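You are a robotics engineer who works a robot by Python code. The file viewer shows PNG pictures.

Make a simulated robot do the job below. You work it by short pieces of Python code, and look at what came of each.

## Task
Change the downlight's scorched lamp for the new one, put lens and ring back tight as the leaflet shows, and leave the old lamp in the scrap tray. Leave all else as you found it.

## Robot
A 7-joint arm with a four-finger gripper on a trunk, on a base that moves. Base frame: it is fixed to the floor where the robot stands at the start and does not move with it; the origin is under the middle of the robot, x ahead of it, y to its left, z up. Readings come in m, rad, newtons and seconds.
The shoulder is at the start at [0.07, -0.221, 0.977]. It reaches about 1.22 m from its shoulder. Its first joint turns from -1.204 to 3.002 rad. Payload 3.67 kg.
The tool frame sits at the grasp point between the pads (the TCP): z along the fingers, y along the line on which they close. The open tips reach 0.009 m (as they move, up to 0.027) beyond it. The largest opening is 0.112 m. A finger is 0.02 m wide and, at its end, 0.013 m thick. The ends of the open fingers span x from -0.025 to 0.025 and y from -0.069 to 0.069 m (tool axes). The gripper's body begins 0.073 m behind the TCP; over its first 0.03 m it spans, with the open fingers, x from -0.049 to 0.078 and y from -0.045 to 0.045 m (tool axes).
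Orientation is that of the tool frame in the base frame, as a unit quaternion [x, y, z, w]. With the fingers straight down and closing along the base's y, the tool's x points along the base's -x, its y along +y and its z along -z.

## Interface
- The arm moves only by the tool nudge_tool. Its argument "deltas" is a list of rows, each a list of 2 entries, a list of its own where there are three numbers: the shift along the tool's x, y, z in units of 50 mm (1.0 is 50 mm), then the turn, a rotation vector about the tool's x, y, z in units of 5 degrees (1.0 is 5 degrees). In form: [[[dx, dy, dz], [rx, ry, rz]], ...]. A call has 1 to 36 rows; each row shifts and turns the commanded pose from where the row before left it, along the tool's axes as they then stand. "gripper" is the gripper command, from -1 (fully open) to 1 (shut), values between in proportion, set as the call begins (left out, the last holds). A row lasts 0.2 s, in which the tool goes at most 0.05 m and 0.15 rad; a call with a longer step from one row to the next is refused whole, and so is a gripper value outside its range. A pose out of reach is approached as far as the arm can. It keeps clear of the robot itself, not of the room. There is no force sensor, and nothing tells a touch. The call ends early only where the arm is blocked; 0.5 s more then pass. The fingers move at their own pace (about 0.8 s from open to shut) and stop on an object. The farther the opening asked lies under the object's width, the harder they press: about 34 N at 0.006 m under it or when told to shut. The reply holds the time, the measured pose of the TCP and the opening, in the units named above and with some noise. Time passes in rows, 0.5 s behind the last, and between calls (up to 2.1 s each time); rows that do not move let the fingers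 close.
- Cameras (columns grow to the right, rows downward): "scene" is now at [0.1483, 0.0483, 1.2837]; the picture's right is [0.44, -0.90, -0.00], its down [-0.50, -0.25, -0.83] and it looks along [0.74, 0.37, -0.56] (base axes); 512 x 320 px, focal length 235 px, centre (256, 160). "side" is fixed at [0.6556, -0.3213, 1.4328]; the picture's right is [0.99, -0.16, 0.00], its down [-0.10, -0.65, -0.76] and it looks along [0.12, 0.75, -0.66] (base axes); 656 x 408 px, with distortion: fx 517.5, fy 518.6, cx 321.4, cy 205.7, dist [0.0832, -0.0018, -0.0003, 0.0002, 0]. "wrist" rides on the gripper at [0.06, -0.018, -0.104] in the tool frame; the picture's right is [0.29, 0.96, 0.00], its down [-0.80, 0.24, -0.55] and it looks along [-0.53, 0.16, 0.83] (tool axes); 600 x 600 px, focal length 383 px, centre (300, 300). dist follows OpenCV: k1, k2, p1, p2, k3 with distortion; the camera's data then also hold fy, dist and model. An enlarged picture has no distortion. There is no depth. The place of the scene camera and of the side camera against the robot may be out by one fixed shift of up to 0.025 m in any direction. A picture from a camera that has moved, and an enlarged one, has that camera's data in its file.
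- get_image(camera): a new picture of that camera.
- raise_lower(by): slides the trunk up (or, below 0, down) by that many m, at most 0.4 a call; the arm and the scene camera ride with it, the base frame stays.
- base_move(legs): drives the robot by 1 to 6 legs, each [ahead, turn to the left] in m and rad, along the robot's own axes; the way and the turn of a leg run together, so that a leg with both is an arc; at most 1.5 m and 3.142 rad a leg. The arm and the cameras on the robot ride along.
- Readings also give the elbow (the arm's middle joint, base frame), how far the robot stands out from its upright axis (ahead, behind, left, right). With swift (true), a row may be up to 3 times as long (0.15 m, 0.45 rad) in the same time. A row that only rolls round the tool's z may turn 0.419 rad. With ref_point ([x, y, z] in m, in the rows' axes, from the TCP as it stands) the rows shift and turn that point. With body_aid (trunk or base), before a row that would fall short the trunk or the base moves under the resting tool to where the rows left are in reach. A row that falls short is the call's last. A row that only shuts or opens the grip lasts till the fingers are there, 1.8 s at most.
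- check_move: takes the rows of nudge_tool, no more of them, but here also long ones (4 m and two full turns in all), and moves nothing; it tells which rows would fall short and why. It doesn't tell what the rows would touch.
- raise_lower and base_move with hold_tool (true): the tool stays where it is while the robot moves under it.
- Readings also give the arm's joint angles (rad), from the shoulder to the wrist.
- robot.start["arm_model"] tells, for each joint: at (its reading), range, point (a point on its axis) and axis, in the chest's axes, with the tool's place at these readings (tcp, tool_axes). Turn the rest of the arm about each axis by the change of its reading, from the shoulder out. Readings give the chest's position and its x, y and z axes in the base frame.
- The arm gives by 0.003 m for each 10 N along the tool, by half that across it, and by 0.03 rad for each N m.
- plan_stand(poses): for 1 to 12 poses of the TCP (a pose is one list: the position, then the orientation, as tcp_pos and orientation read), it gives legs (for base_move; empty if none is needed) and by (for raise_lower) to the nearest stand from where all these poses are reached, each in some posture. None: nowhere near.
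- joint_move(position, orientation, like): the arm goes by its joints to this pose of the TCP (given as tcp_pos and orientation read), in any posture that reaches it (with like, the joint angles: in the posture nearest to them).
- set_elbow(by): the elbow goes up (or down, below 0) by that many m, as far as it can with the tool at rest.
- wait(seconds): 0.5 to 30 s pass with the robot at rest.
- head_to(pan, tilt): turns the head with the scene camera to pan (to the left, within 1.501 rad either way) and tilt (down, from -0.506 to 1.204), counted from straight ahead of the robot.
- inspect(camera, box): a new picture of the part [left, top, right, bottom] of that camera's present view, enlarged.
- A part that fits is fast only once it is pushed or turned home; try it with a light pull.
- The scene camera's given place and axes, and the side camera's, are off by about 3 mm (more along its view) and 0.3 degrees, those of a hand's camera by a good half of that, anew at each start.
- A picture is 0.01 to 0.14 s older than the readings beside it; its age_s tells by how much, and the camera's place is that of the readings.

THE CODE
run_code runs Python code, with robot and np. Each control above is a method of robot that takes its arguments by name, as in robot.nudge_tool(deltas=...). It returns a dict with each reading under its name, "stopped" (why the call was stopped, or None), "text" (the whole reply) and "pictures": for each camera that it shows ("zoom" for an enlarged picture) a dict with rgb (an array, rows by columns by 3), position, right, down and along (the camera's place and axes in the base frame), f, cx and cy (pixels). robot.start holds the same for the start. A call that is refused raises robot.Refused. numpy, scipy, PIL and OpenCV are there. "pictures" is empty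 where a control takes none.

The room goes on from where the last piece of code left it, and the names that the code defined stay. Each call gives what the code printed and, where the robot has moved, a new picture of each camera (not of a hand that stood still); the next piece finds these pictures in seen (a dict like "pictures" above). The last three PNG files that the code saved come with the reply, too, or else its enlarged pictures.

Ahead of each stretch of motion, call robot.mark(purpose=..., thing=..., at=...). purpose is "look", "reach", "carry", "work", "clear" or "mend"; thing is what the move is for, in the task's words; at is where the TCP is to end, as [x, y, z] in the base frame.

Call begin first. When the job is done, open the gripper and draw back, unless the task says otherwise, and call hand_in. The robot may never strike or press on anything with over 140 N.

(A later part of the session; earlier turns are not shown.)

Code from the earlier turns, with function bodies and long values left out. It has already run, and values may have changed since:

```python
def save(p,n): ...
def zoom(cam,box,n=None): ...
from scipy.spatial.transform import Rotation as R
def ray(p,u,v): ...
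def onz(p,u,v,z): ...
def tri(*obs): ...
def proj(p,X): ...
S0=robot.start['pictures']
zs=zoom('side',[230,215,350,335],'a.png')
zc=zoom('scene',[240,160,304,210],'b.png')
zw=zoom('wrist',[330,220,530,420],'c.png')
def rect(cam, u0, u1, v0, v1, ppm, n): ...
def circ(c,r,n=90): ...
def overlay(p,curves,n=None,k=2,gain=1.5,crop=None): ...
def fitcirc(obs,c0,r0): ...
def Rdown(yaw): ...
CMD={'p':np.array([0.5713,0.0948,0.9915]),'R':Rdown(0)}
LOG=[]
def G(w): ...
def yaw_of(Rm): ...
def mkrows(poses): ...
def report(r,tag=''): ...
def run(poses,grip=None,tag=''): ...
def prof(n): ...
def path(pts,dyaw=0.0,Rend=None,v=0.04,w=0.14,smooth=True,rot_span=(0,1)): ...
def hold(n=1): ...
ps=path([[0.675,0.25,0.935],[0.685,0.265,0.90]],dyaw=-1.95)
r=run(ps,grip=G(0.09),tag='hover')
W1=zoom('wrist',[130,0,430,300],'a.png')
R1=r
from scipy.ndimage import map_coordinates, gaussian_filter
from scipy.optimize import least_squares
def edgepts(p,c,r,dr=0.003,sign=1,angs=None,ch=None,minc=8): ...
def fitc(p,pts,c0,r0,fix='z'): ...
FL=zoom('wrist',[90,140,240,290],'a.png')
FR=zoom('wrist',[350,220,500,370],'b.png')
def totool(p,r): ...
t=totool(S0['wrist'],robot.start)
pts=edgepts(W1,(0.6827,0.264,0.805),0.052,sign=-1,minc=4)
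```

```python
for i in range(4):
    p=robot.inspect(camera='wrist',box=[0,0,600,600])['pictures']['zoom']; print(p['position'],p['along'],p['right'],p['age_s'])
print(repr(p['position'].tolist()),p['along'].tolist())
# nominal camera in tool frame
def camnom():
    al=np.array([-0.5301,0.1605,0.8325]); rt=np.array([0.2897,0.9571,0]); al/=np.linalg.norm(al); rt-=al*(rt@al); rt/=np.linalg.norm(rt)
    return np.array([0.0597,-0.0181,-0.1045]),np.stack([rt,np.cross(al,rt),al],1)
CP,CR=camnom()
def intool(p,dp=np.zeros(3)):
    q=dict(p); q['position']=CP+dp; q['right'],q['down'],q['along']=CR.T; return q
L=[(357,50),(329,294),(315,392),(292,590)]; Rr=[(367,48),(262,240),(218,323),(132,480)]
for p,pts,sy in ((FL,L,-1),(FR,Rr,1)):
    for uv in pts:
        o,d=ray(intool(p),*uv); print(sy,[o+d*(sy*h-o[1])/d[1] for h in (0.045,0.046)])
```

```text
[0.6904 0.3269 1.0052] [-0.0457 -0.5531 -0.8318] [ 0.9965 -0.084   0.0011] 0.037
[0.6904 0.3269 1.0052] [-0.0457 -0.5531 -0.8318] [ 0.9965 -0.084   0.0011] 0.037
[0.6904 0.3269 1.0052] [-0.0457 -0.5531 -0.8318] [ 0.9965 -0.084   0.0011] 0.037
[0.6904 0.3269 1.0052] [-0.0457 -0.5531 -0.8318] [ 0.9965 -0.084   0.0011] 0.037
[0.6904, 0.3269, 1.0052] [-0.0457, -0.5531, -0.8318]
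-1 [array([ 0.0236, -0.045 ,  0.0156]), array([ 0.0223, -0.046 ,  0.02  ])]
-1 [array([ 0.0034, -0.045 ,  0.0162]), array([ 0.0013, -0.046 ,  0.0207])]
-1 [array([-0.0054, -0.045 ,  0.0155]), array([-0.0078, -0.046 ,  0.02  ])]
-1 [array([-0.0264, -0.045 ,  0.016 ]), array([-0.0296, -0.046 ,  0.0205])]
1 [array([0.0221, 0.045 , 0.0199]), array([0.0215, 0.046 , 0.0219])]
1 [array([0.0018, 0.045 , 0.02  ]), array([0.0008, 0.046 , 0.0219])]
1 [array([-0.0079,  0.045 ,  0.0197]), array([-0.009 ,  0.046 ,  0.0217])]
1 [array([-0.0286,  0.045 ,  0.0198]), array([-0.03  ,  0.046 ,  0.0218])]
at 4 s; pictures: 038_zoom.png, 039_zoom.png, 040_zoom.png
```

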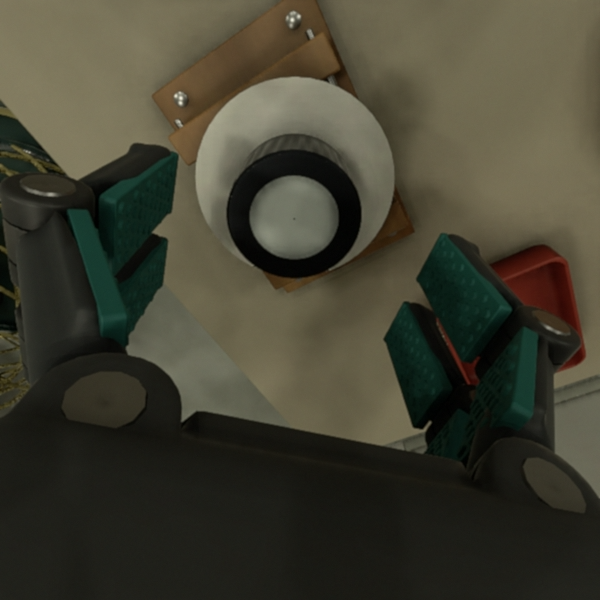

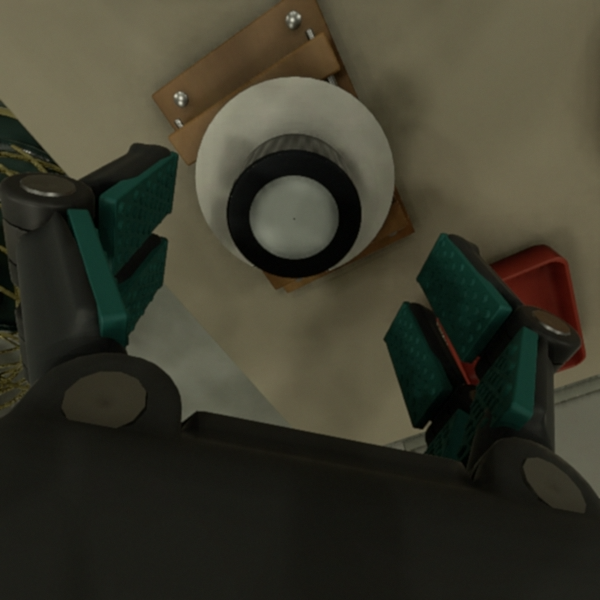

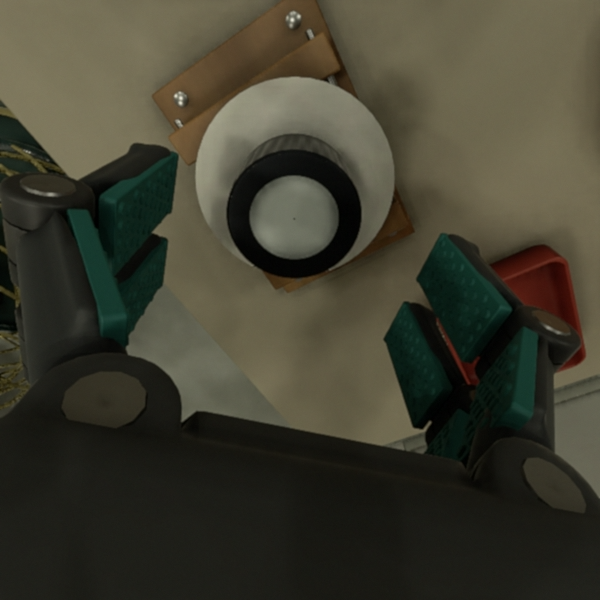

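```python
C=np.array([0.6838,0.2657])
def campose(p):
    M=np.stack([p['right'],p['down'],p['along']],1); Q=R.from_matrix(M@CR.T); return np.array(p['position'])-Q.apply(CP),Q
def wpose(p,tag=''):
    x,Q=campose(p); print(tag,'cam-tcp',x,'err mm',np.round((x-CMD['p'])*1000,2),'rot',np.round((Q*CMD['R'].inv()).as_rotvec(),4)); return x,Q
wpose(W1)
r=run(path([[*C,0.843]],v=0.02),tag='down')
W2=zoom('wrist',[130,100,470,440],'a.png'); wpose(W2); R2=r
pts=edgepts(W2,(0.6827,0.2632,0.846),0.0193,sign=-1)
for z in (0.843,0.846,0.849): print(z,fitc(W2,pts,(0.6827,0.264,z),0.0195))
```

```text
cam-tcp [0.6853 0.2646 0.9008] err mm [ 0.29 -0.41  0.78] rot [-0.0014 -0.001   0.0012]
down t 5.0 tcp [0.6834 0.2655 0.8436] err mm [-0.4 -0.2  0.6] rot err [-0.0017 -0.0011 -0.0034] w 0.09 q [ 2.38 -0.27  0.72  1.48 -0.39 -0.96  2.9 ] 
 cam-tcp [0.6839 0.2663 0.8428] err mm [ 0.14  0.6  -0.19] rot [-0.0016  0.0008 -0.0047]
0.843 (array([0.6825, 0.2623, 0.0196]), 8.380380451172842e-05, 108)
0.846 (array([0.6827, 0.2642, 0.0191]), 8.299560819867609e-05, 108)
0.849 (array([0.6829, 0.2661, 0.0185]), 7.992788030826772e-05, 108)
at 5 s; pictures: scene, wrist, side, a.png
```

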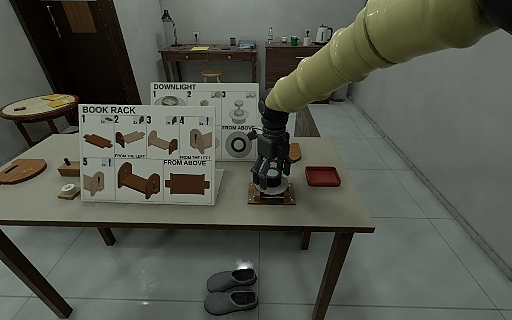

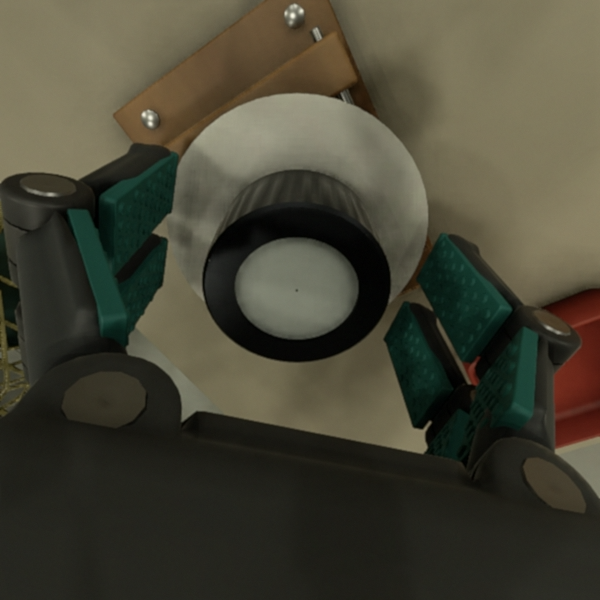

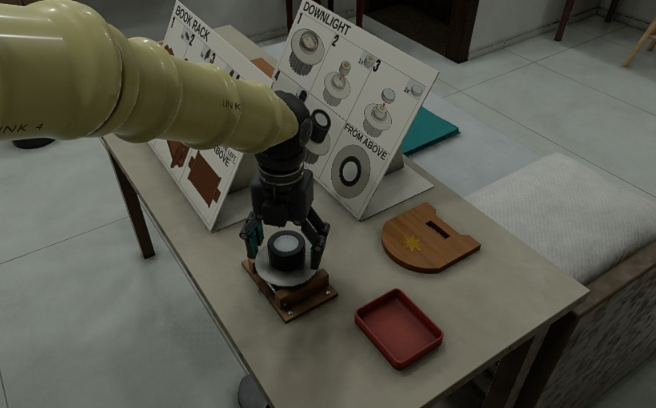

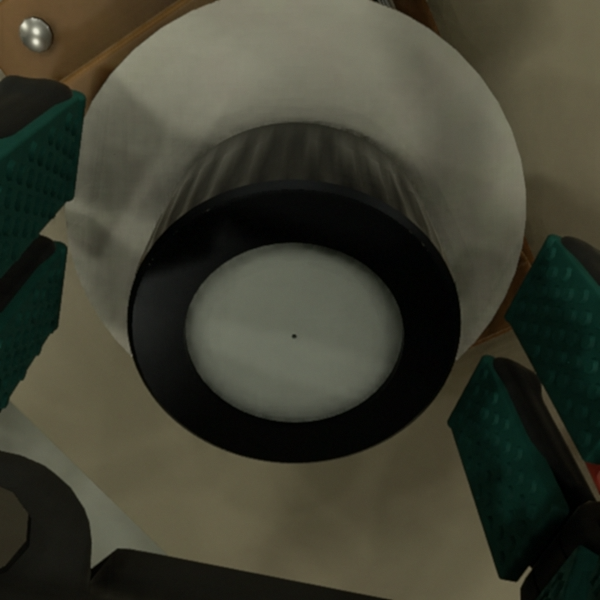

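```python
def atcmd(p,dp=np.zeros(3),pose=None):
    P,Q=pose if pose else (CMD['p'],CMD['R'])
    q=dict(p); q['position']=P+Q.apply(CP+dp); M=Q.as_matrix()@CR; q['right'],q['down'],q['along']=M.T; return q
W2c=atcmd(W2)
def flange(pc,z=0.8035,c=(0.6827,0.2632)):
    pts=edgepts(pc,(*c,z),0.0522,dr=0.004,sign=-1,minc=2.5); return fitc(pc,pts,(*c,z),0.0522)
print(flange(W2c),onz(W2c,294,336,0.841))
r=run(hold(1),grip=1.0,tag='grip')
W3=zoom('wrist',[130,80,470,420],'a.png'); wpose(W3); W3c=atcmd(W3)
print(flange(W3c))
zoom('side',[230,170,350,300],'b.png');zoom('scene',[235,150,310,210],'c.png');
```

```text
(array([0.6825, 0.2623, 0.0525]), 7.443982126935367e-05, 82) [0.6823 0.2611 0.841 ]
grip t 6.0 tcp [0.6836 0.2657 0.8434] err mm [-0.2  0.   0.4] rot err [ 0.      0.     -0.0034] w 0.0581 q [ 2.38 -0.27  0.72  1.48 -0.39 -0.96  2.9 ] 
 cam-tcp [0.6845 0.2661 0.8432] err mm [0.67 0.42 0.19] rot [-0.0015  0.0003 -0.005 ]
(array([0.682 , 0.2631, 0.052 ]), 8.949376499332168e-05, 69)
at 6 s; pictures: scene, wrist, side, a.png, b.png, c.png
```

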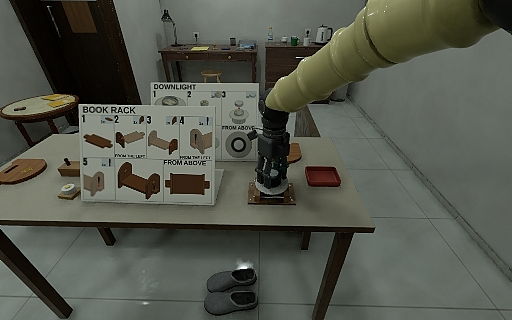

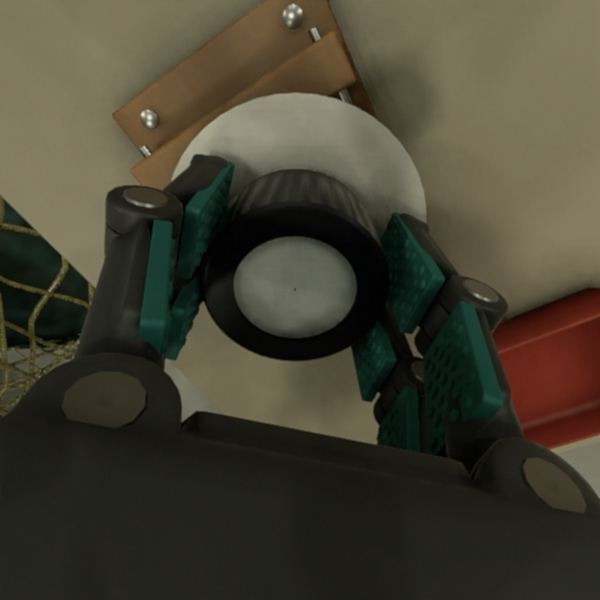

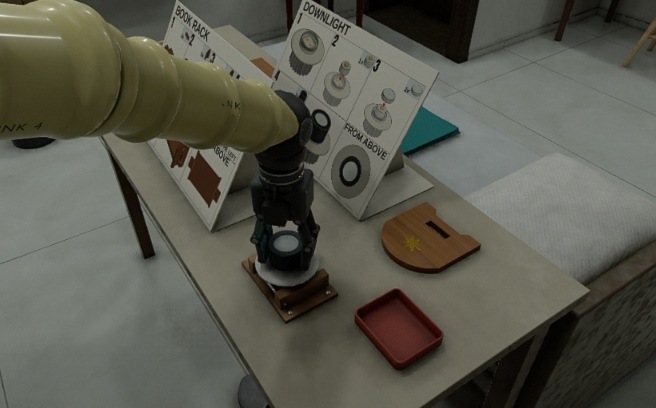

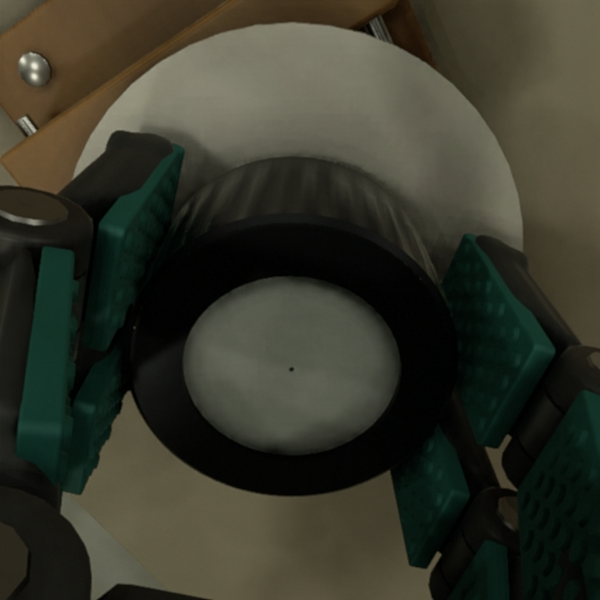

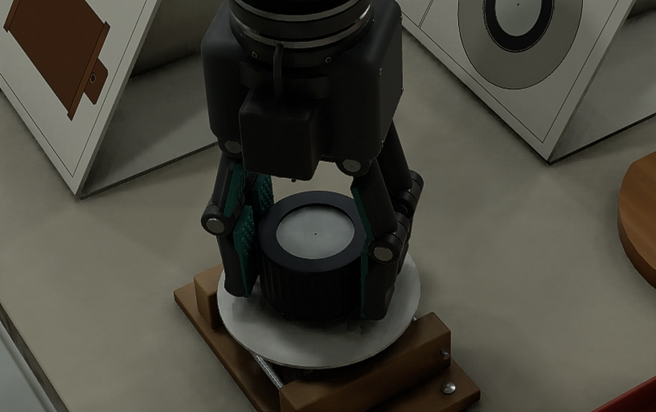

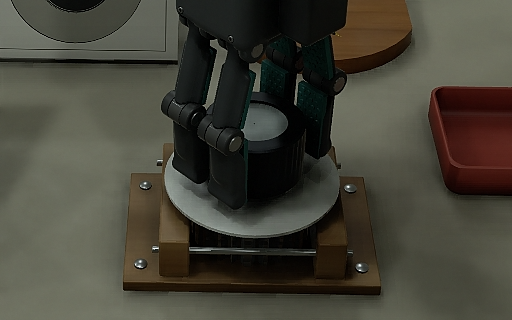

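```python
def roll(a,w=0.3):
    for n in range(1,100):
        s=prof(n)
        if np.diff(np.r_[0,s]).max()*abs(a)<=w: break
    return [(CMD['p'].copy(),R.from_rotvec([0,0,a*si])*CMD['R']) for si in s]
def dot(p,guess=None,rad=25):
    g=gaussian_filter(p['rgb'].astype(float).mean(2),1.2); d=gaussian_filter(g,5)-g
    u0,v0=[int(a) for a in guess]; w=d[v0-rad:v0+rad,u0-rad:u0+rad]; j,i=np.unravel_index(w.argmax(),w.shape); u,v=u0-rad+i,v0-rad+j
    w=np.clip(d[v-4:v+5,u-4:u+5]-0.3*d[v,u],0,None); yy,xx=np.mgrid[-4:5,-4:5]
    return np.array([u+.5+(w*xx).sum()/w.sum(),v+.5+(w*yy).sum()/w.sum()])
WB=[130,80,470,420]
def look(tag,n='a.png'):
    p=zoom('wrist',WB,n); wpose(p,tag); pc=atcmd(p); 
    try: d=dot(p,(292,368)); print(' dot',d,onz(pc,*d,0.841))
    except Exception as e: print(e)
    print(' flange',flange(pc))
    pts=edgepts(intool(p),(-0.003,0,CMD['p'][2]*0-0.001),0.0193,dr=0.004,sign=-1); print(' ring hole in tool',fitc(intool(p),pts,(-0.003,0,-0.001),0.0195,fix='r'))
    return pc
print(dot(W3,(292,368)))
pts=edgepts(intool(W3),(-0.003,0,-0.001),0.0193,dr=0.004,sign=-1); print(fitc(intool(W3),pts,(-0.003,0,-0.001),0.0195,fix='r'))
robot.mark(purpose='work',thing='ring',at=[*C,0.846])
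TURN=0
r=run(roll(np.pi/2,0.2),tag='unscrew'); TURN+=np.pi/2
W4=look('q1')
```

```text
[291.5085 369.3883]
(array([-0.0038, -0.0005, -0.0004]), 0.00011110773790431148, 82)
unscrew t 8.3 tcp [0.6832 0.2655 0.8438] err mm [-0.6 -0.2  0.8] rot err [-0.0027 -0.0036 -0.0011] w 0.0581 q [ 2.18 -0.1   0.99  1.48 -0.82 -1.11  1.59] 
q1 cam-tcp [0.6834 0.2654 0.8439] err mm [-0.36 -0.31  0.93] rot [ 0.0005 -0.0038 -0.0028]
 dot [291.396  368.9192] [0.6878 0.2637 0.841 ]
 flange (array([0.6865, 0.2639, 0.0521]), 7.838534496130978e-05, 67)
 ring hole in tool (array([-0.0046, -0.0005,  0.0004]), 0.00012877201500261296, 76)
at 8 s; pictures: scene, wrist, side, a.png
```

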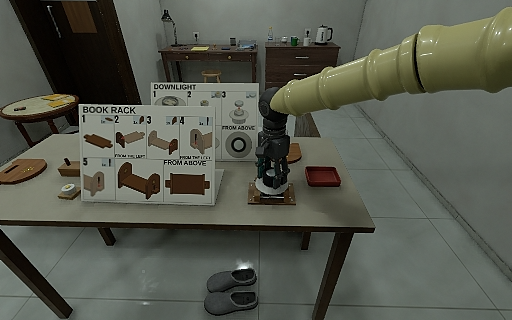

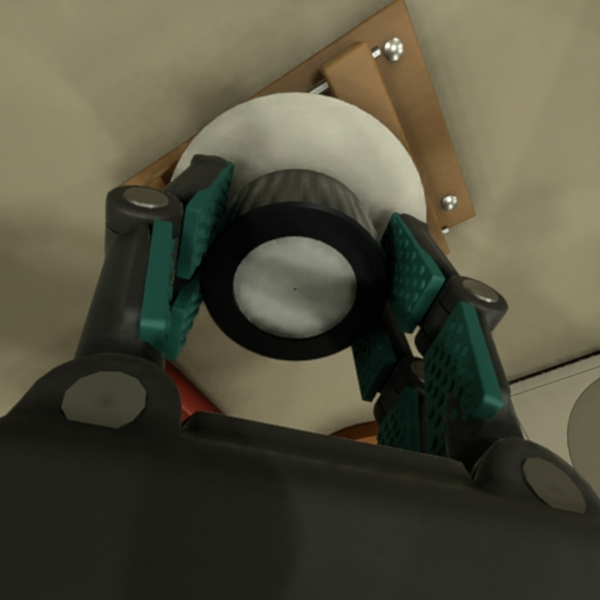

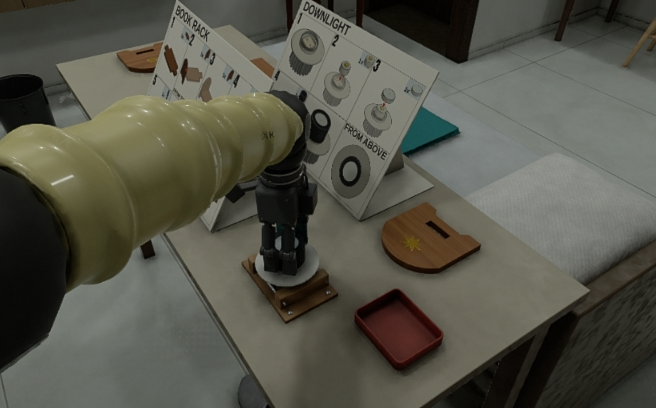

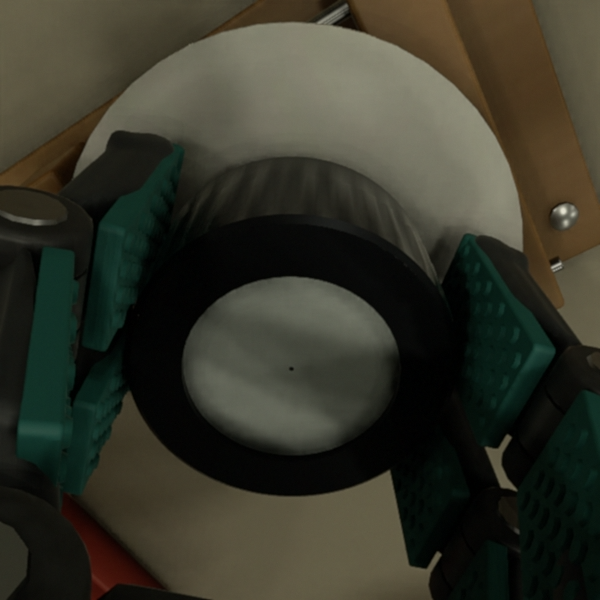

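```python
def screw(a,dz,w=0.3):
    # first row takes the small axial shift, the rest only roll
    s=np.sign(a); p=CMD['p']+[0,0,dz]; a0=0.1*s
    ps=[(p,R.from_rotvec([0,0,a0])*CMD['R'])]
    for n in range(1,100):
        v=np.ones(n); 
        if n>3: v[0]=2/3; v[-1]=1/3; v[-2]=2/3
        if (v/v.sum()).max()*abs(a-a0)<=w: break
    return ps+[(p,R.from_rotvec([0,0,a0+(a-a0)*si])*CMD['R']) for si in np.cumsum(v)/v.sum()]
ps=screw(4.3,0.0025); print(len(ps),robot.check_move(deltas=mkrows(ps))['text'])
r=run(ps,tag='unscrew'); TURN+=4.3
W5=look('q2')
zoom('side',[230,170,350,300],'b.png');zoom('scene',[235,150,310,210],'c.png');
```

```text
17 every row is in reach
unscrew t 12.1 tcp [0.6836 0.2642 0.8469] err mm [-0.2 -1.5  1.4] rot err [ 0.0034 -0.0029  0.0004] w 0.0581 q [ 1.81  0.04  1.46  1.48 -1.32 -1.49 -2.5 ] 
q2 cam-tcp [0.6854 0.2657 0.8453] err mm [ 1.6   0.05 -0.23] rot [ 0.0001 -0.0008 -0.0023]
 dot [291.5972 364.8052] [0.6801 0.2622 0.841 ]
 flange (array([0.6807, 0.2633, 0.0526]), 0.00010156933359836695, 77)
 ring hole in tool (array([-0.0039, -0.0003,  0.0001]), 0.00022371407494199344, 93)
at 12 s; pictures: scene, wrist, side, a.png, b.png, c.png
```

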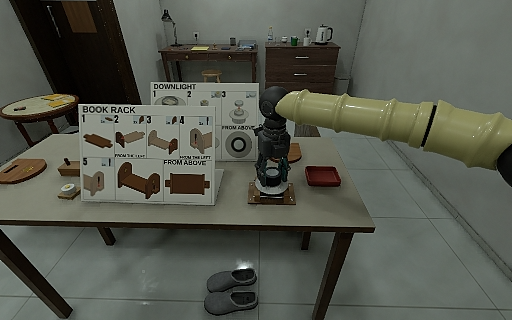

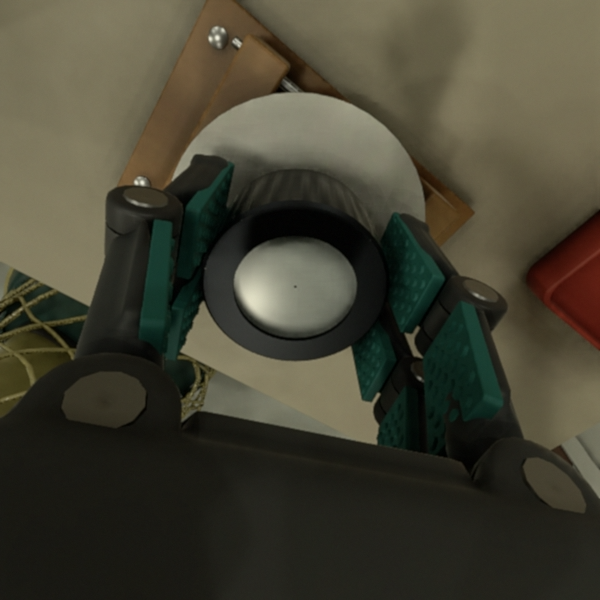

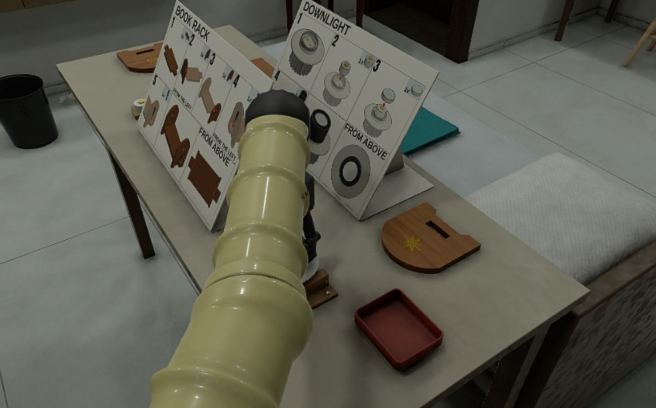

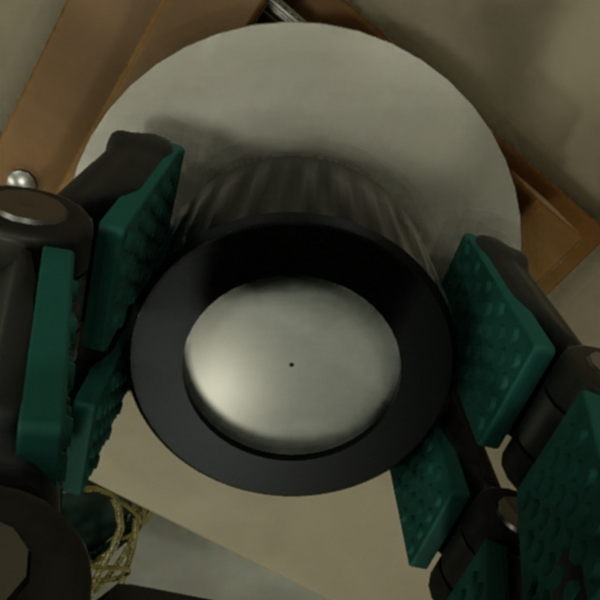

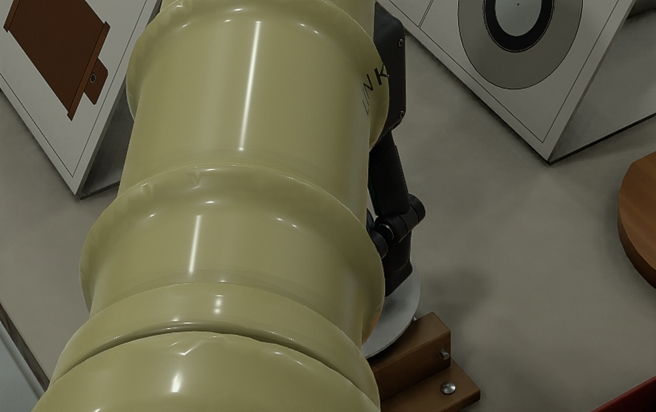

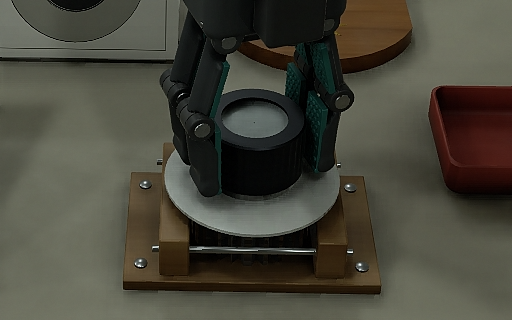

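```python
ps=path([CMD['p']+[0,0,0.002]],dyaw=0.35)
r=run(ps,tag='unscrew'); TURN+=0.35
W6=look('q3'); print(r['text'])
zoom('scene',[235,150,310,210],'c.png');
```

```text
unscrew t 13.2 tcp [0.6836 0.2643 0.847 ] err mm [-0.2 -1.4 -0.5] rot err [ 0.0028 -0.0006  0.0041] w 0.0581 q [ 1.79  0.04  1.48  1.48 -1.35 -1.51 -2.85] 
q3 cam-tcp [0.6852 0.2653 0.8445] err mm [ 1.36 -0.36 -2.96] rot [ 0.0008 -0.0014  0.0044]
 dot [291.7178 364.5469] [0.6813 0.26   0.841 ]
 flange (array([0.6816, 0.2617, 0.0532]), 8.376309714511893e-05, 78)
 ring hole in tool (array([-0.0041, -0.0003,  0.0001]), 0.00012497048499446675, 71)
clock: 13.2
tcp_pos: [0.6836, 0.2643, 0.847]
orientation: [0.844, 0.537, 0.001, -0.001]
width: 0.0581
joint angles: [1.787, 0.037, 1.484, 1.48, -1.349, -1.513, -2.848]
elbow: [0.5809, -0.207, 1.084]
joints allow a turn about the tool's z of: [6.283, -0.175]
trunk travel left (down, up): [-0.425, 0.415]
robot x, y, heading: [-0.0005, 0.0004, -0.002]
stands out: [0.738, 0.28, 0.352, 0.3]
chest position: [0.0002, -0.0006, 0.9768]
chest axes: [[1.0, -0.0001, -0.0005], [0.0001, 1.0, 0.0001], [0.0005, -0.0001, 1.0]]
head pan, tilt: [0.459, 0.59]
at 13 s; pictures: scene, wrist, side, a.png, c.png
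```

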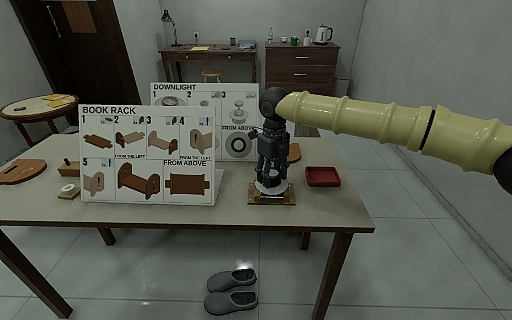

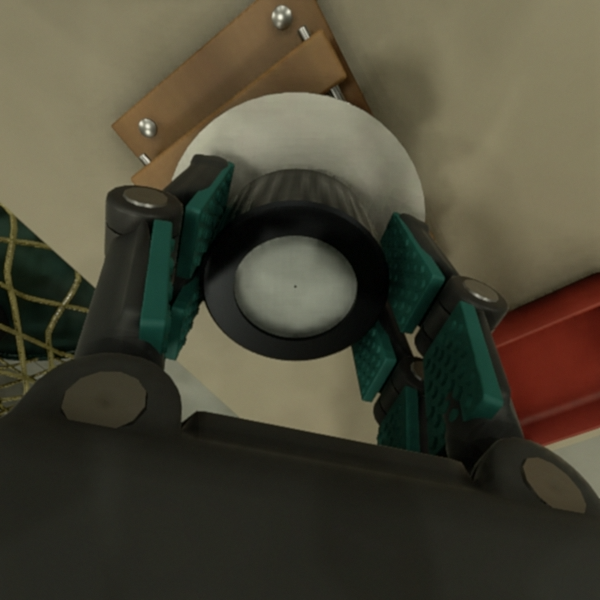

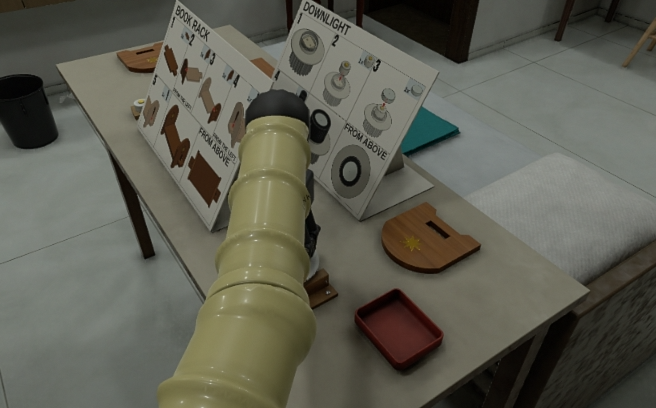

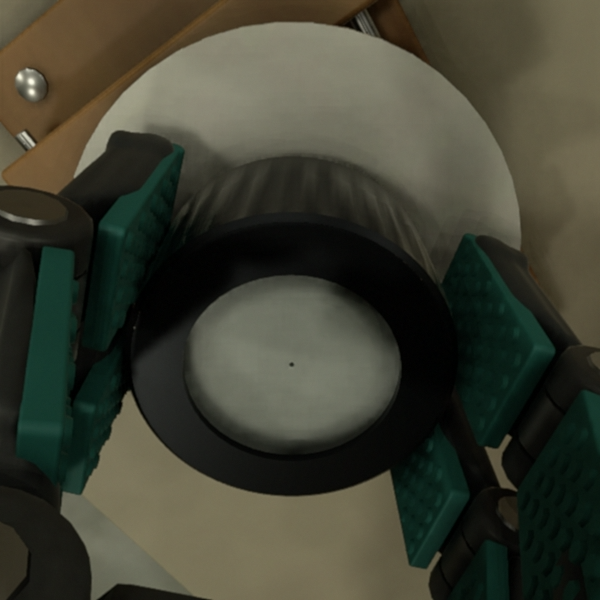

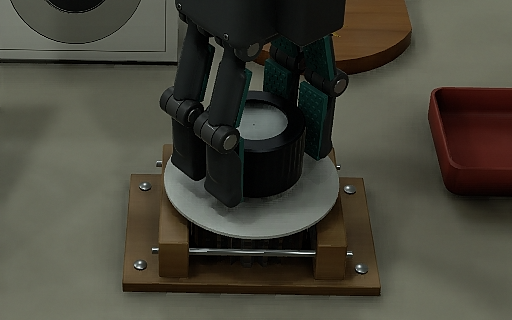

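```python
robot.mark(purpose='reach',thing='ring',at=[*C,0.845])
r=run([(np.r_[C,0.845],CMD['R'])]*2,grip=G(0.08),tag='open')
K=[]
K.append(look('k0','a.png'))
r=run(roll(-np.pi,0.41),tag='back'); K.append(look('k1','b.png'))
r=run(roll(-2.6,0.41),tag='back'); K.append(look('k2','c.png'))
```

```text
open t 13.8 tcp [0.6833 0.2644 0.8458] err mm [-0.5 -1.3  0.8] rot err [ 0.0028 -0.0006  0.0041] w 0.0795 q [ 1.79  0.04  1.48  1.48 -1.35 -1.51 -2.85] 
k0 cam-tcp [0.6843 0.2657 0.8441] err mm [ 0.53 -0.05 -0.92] rot [ 0.0018 -0.0012  0.0025]
 dot [295.2749 366.184 ] [0.6822 0.2611 0.841 ]
 flange (array([0.6823, 0.2622, 0.0525]), 0.00032391243427370986, 93)
 ring hole in tool (array([-0.0042,  0.0004,  0.0001]), 9.646628503557492e-05, 82)
back t 16.2 tcp [0.6844 0.2664 0.8452] err mm [0.6 0.7 0.2] rot err [-0.0011  0.0017 -0.002 ] w 0.0795 q [ 2.01 -0.02  1.21  1.48 -1.08 -1.29  0.21] 
k1 cam-tcp [0.6846 0.2655 0.8447] err mm [ 0.8  -0.15 -0.31] rot [-0.0003 -0.0002 -0.0037]
 dot [293.5986 360.234 ] [0.6855 0.269  0.841 ]
 flange (array([0.6841, 0.2643, 0.0502]), 0.0010244281904363134, 74)
 ring hole in tool (array([-0.0024, -0.0005, -0.0019]), 5.340640528468665e-05, 68)
back t 18.4 tcp [0.6841 0.2664 0.8448] err mm [ 0.3  0.7 -0.2] rot err [ 0.004   0.0044 -0.0052] w 0.0795 q [ 2.31 -0.2   0.82  1.48 -0.55 -1.    2.52] 
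k2 cam-tcp [0.6837 0.2672 0.8448] err mm [-0.08  1.51 -0.17] rot [ 0.0027  0.0049 -0.0077]
 dot [290.4601 366.1266] [0.684  0.2606 0.841 ]
 flange (array([0.6837, 0.2616, 0.0525]), 0.00047892937927675877, 87)
 ring hole in tool (array([-0.0044, -0.0005,  0.    ]), 0.00010007290467869273, 84)
at 18 s; pictures: scene, wrist, side, a.png, b.png, c.png
```

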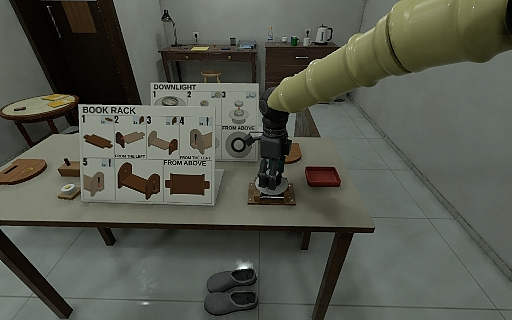

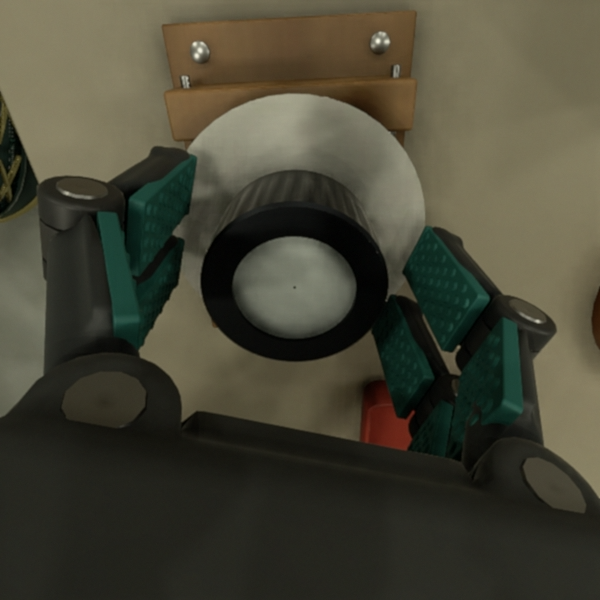

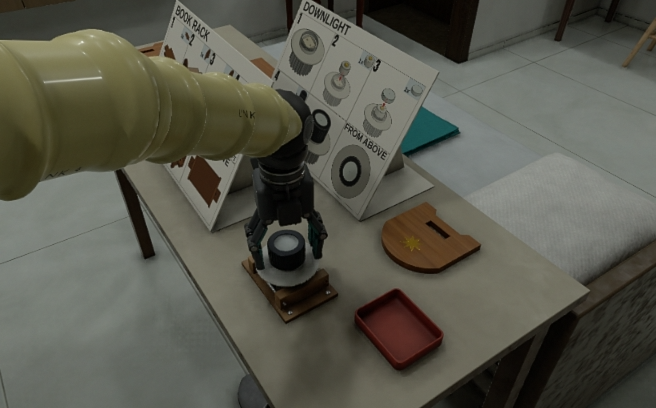

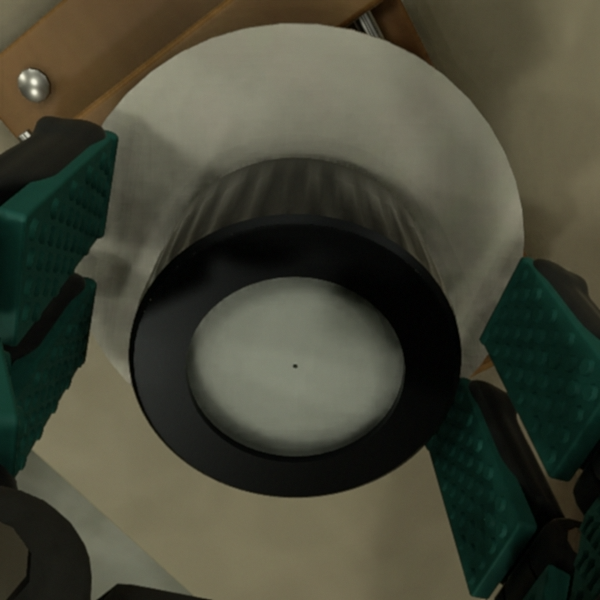

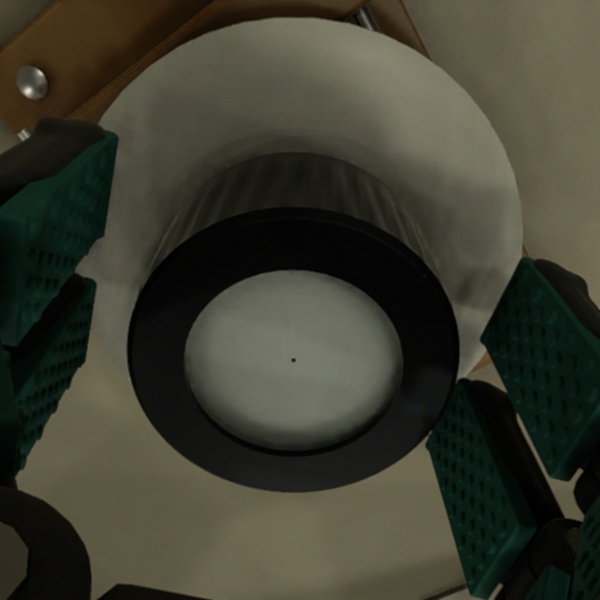

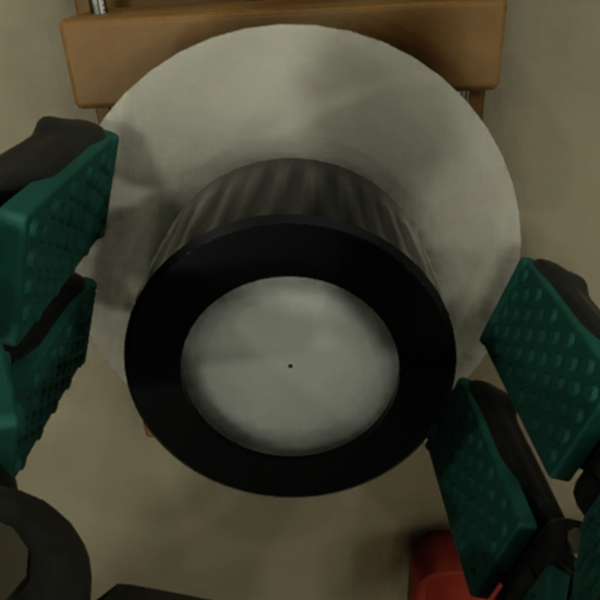

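```python
C=np.array([0.6838,0.2651])
r=run([(np.r_[C,0.845],CMD['R'])]+[(np.r_[C,0.845],CMD['R'])]*1,grip=1.0,tag='grip')
_=look('g2','a.png')
robot.mark(purpose='work',thing='ring',at=[*C,0.849])
r=run(screw(np.pi,0.0035,0.35),tag='unscrew'); TURN+=np.pi
_=look('q4','b.png')
```

```text
grip t 19.4 tcp [0.684  0.2662 0.8454] err mm [0.2 1.1 0.4] rot err [-0.0013 -0.0015 -0.0009] w 0.0585 q [ 2.32 -0.2   0.82  1.48 -0.55 -1.    2.52] 
g2 cam-tcp [0.6841 0.2656 0.8453] err mm [0.35 0.5  0.33] rot [-0.0004 -0.0002 -0.0025]
 dot [291.044  364.0158] [0.6839 0.2604 0.841 ]
 flange (array([0.6834, 0.2618, 0.052 ]), 8.839832017611127e-05, 71)
 ring hole in tool (array([-0.0045, -0.0004,  0.0009]), 0.00010760484151665743, 76)
unscrew t 22.2 tcp [0.6842 0.2647 0.8453] err mm [ 0.4 -0.4 -3.2] rot err [-0.0027 -0.003   0.0047] w 0.0585 q [ 1.96  0.    1.27  1.48 -1.14 -1.33 -0.31] 
q4 cam-tcp [0.6844 0.2651 0.8457] err mm [ 0.56  0.04 -2.77] rot [-0.0006 -0.0014  0.0037]
 dot [291.1402 361.4985] [0.6831 0.2712 0.841 ]
 flange (array([0.6836, 0.2651, 0.0507]), 0.0014319330821392917, 56)
 ring hole in tool (array([-0.0034, -0.0008, -0.0016]), 4.1007560321972e-05, 66)
at 22 s; pictures: scene, wrist, side, a.png, b.png
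```

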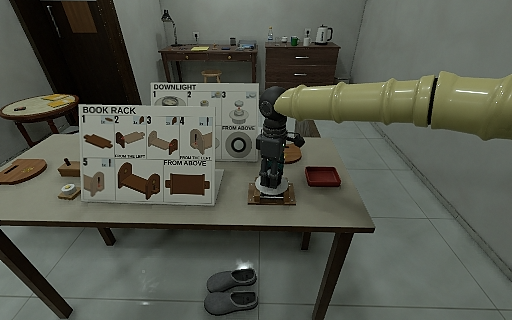

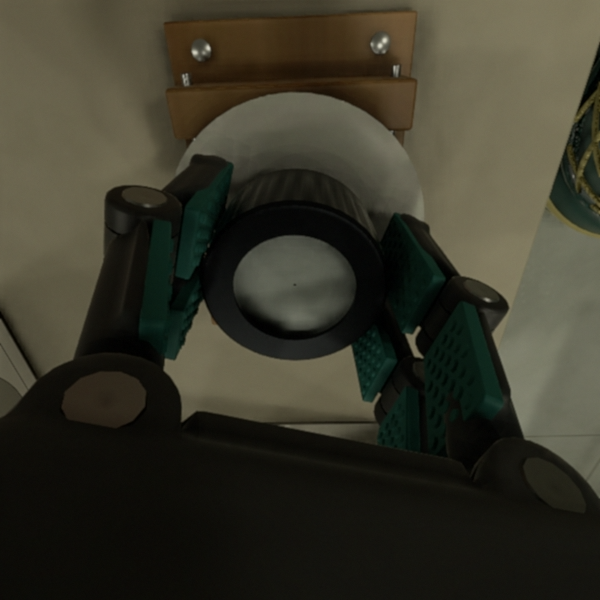

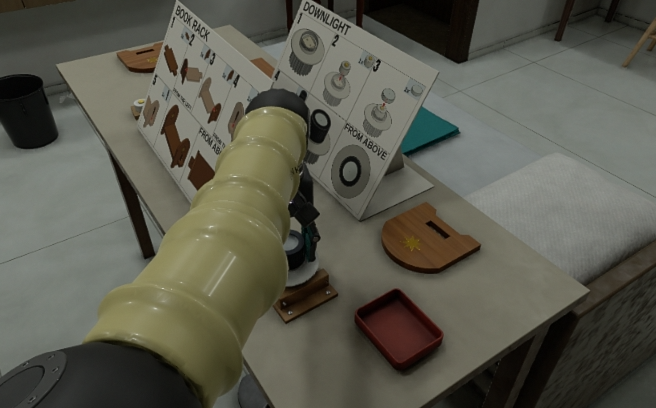

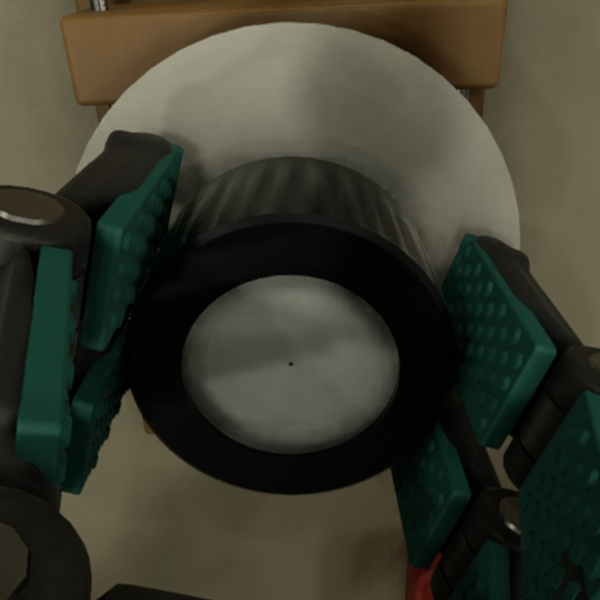

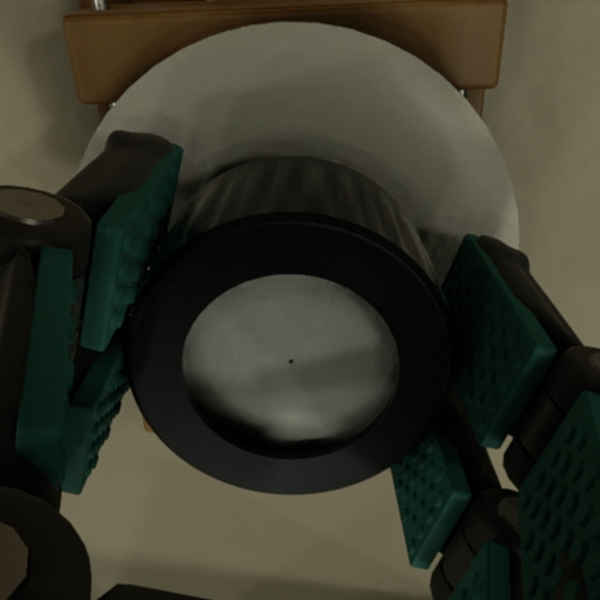

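```python
ps=screw(2.7,0.0005,0.35); print(robot.check_move(deltas=mkrows(ps))['text'])
r=run(ps,tag='unscrew'); TURN+=2.7
_=look('q5','b.png'); print(TURN/2/np.pi)
zoom('scene',[235,150,310,210],'c.png');
```

```text
every row is in reach
unscrew t 24.5 tcp [0.684  0.2648 0.8474] err mm [ 0.2 -0.3 -1.6] rot err [0.0016 0.0012 0.0006] w 0.0585 q [ 1.79  0.04  1.49  1.48 -1.35 -1.52 -2.95] 
q5 cam-tcp [0.6841 0.2653 0.8465] err mm [ 0.29  0.19 -2.47] rot [ 0.0029  0.0021 -0.0007]
 dot [290.882  359.2161] [0.6817 0.2595 0.841 ]
 flange (array([0.682 , 0.2611, 0.053 ]), 9.544304898878933e-05, 74)
 ring hole in tool (array([-0.003 , -0.0008, -0.0023]), 2.499814756990945e-05, 49)
1.9197888317254308
at 24 s; pictures: scene, wrist, side, b.png, c.png
```

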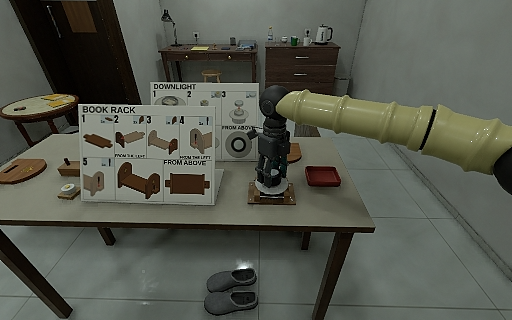

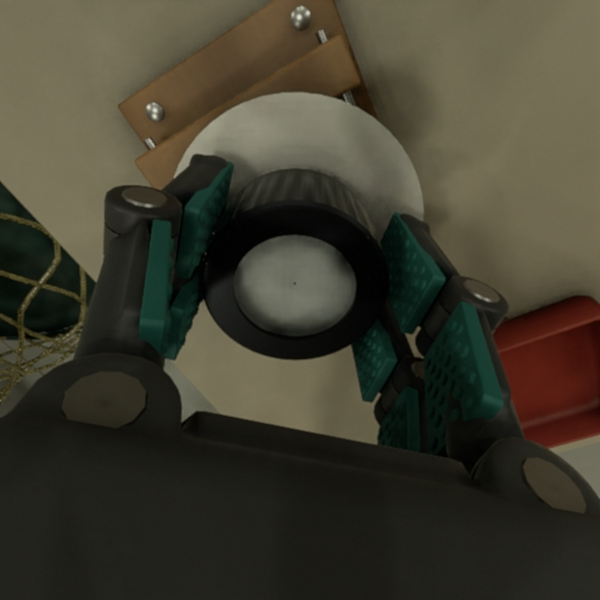

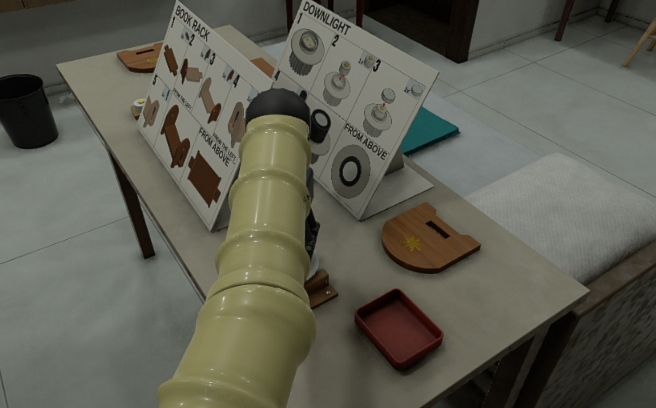

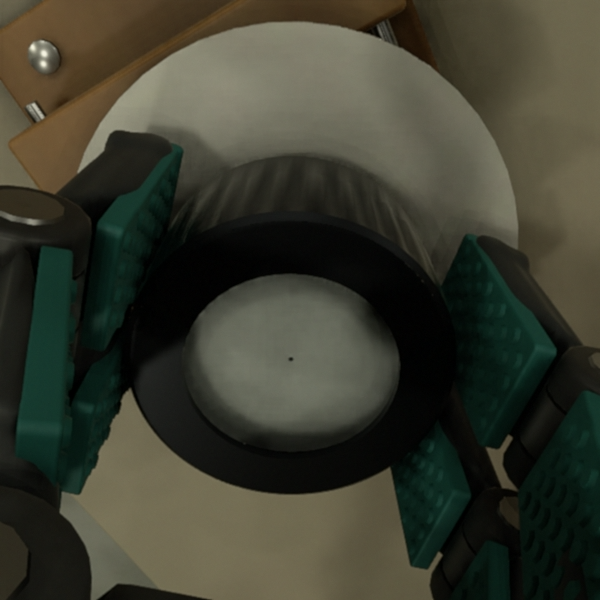

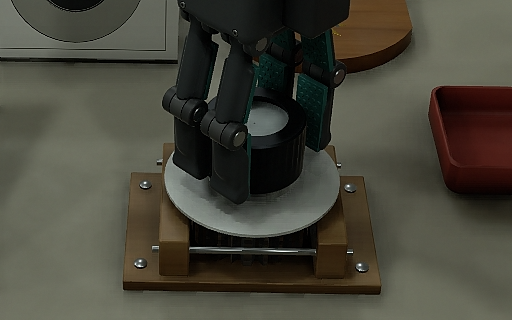

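```python
robot.mark(purpose='reach',thing='ring',at=[*C,0.8468])
def regrip(a,z,wopen=0.078):
    p=np.r_[C,z]
    r=run([(p,CMD['R'])]*2+[(p,Q) for _,Q in roll(a,0.41)],grip=G(wopen),tag='wind')
    r=run(hold(1),grip=1.0,tag='grip'); return r
r=regrip(-6.0,0.8468)
_=look('g3','a.png')
robot.mark(purpose='work',thing='ring',at=[*C,0.851])
r=run(screw(np.pi,0.0035,0.35),tag='unscrew'); TURN+=np.pi
_=look('q6','b.png'); print(TURN/2/np.pi)
```

```text
wind t 28.7 tcp [0.6836 0.2645 0.8476] err mm [-0.2 -0.6  0.8] rot err [ 0.0014 -0.0015 -0.0053] w 0.0784 q [ 2.33 -0.21  0.81  1.48 -0.54 -0.99  2.67] 
grip t 29.6 tcp [0.6838 0.2648 0.8479] err mm [ 0.  -0.3  1.1] rot err [-0.0001 -0.0028 -0.0038] w 0.0583 q [ 2.32 -0.2   0.82  1.48 -0.55 -1.    2.68] 
g3 cam-tcp [0.6843 0.2649 0.8474] err mm [ 0.45 -0.16  0.61] rot [ 0.0005 -0.0028 -0.0036]
 dot [292.3189 357.2966] [0.6833 0.2609 0.841 ]
 flange (array([0.6829, 0.2619, 0.0521]), 8.311204987408033e-05, 71)
 ring hole in tool (array([-0.0029, -0.0006, -0.0017]), 3.56832433041146e-05, 72)
unscrew t 32.4 tcp [0.6845 0.2645 0.8481] err mm [ 0.7 -0.6 -2.2] rot err [ 0.0028 -0.0001  0.0103] w 0.0583 q [ 1.97  0.    1.27  1.48 -1.14 -1.33 -0.16] 
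q6 cam-tcp [0.6842 0.2649 0.8488] err mm [ 0.36 -0.18 -1.48] rot [0.0017 0.001  0.0074]
 dot [292.1772 354.7596] [0.684  0.2708 0.841 ]
 flange (array([0.6842, 0.2666, 0.0516]), 0.0006277540165849499, 62)
 ring hole in tool (array([-0.0029, -0.0007, -0.0017]), 1.8521781331510417e-05, 57)
2.419788831725431
at 32 s; pictures: scene, wrist, side, a.png, b.png
```

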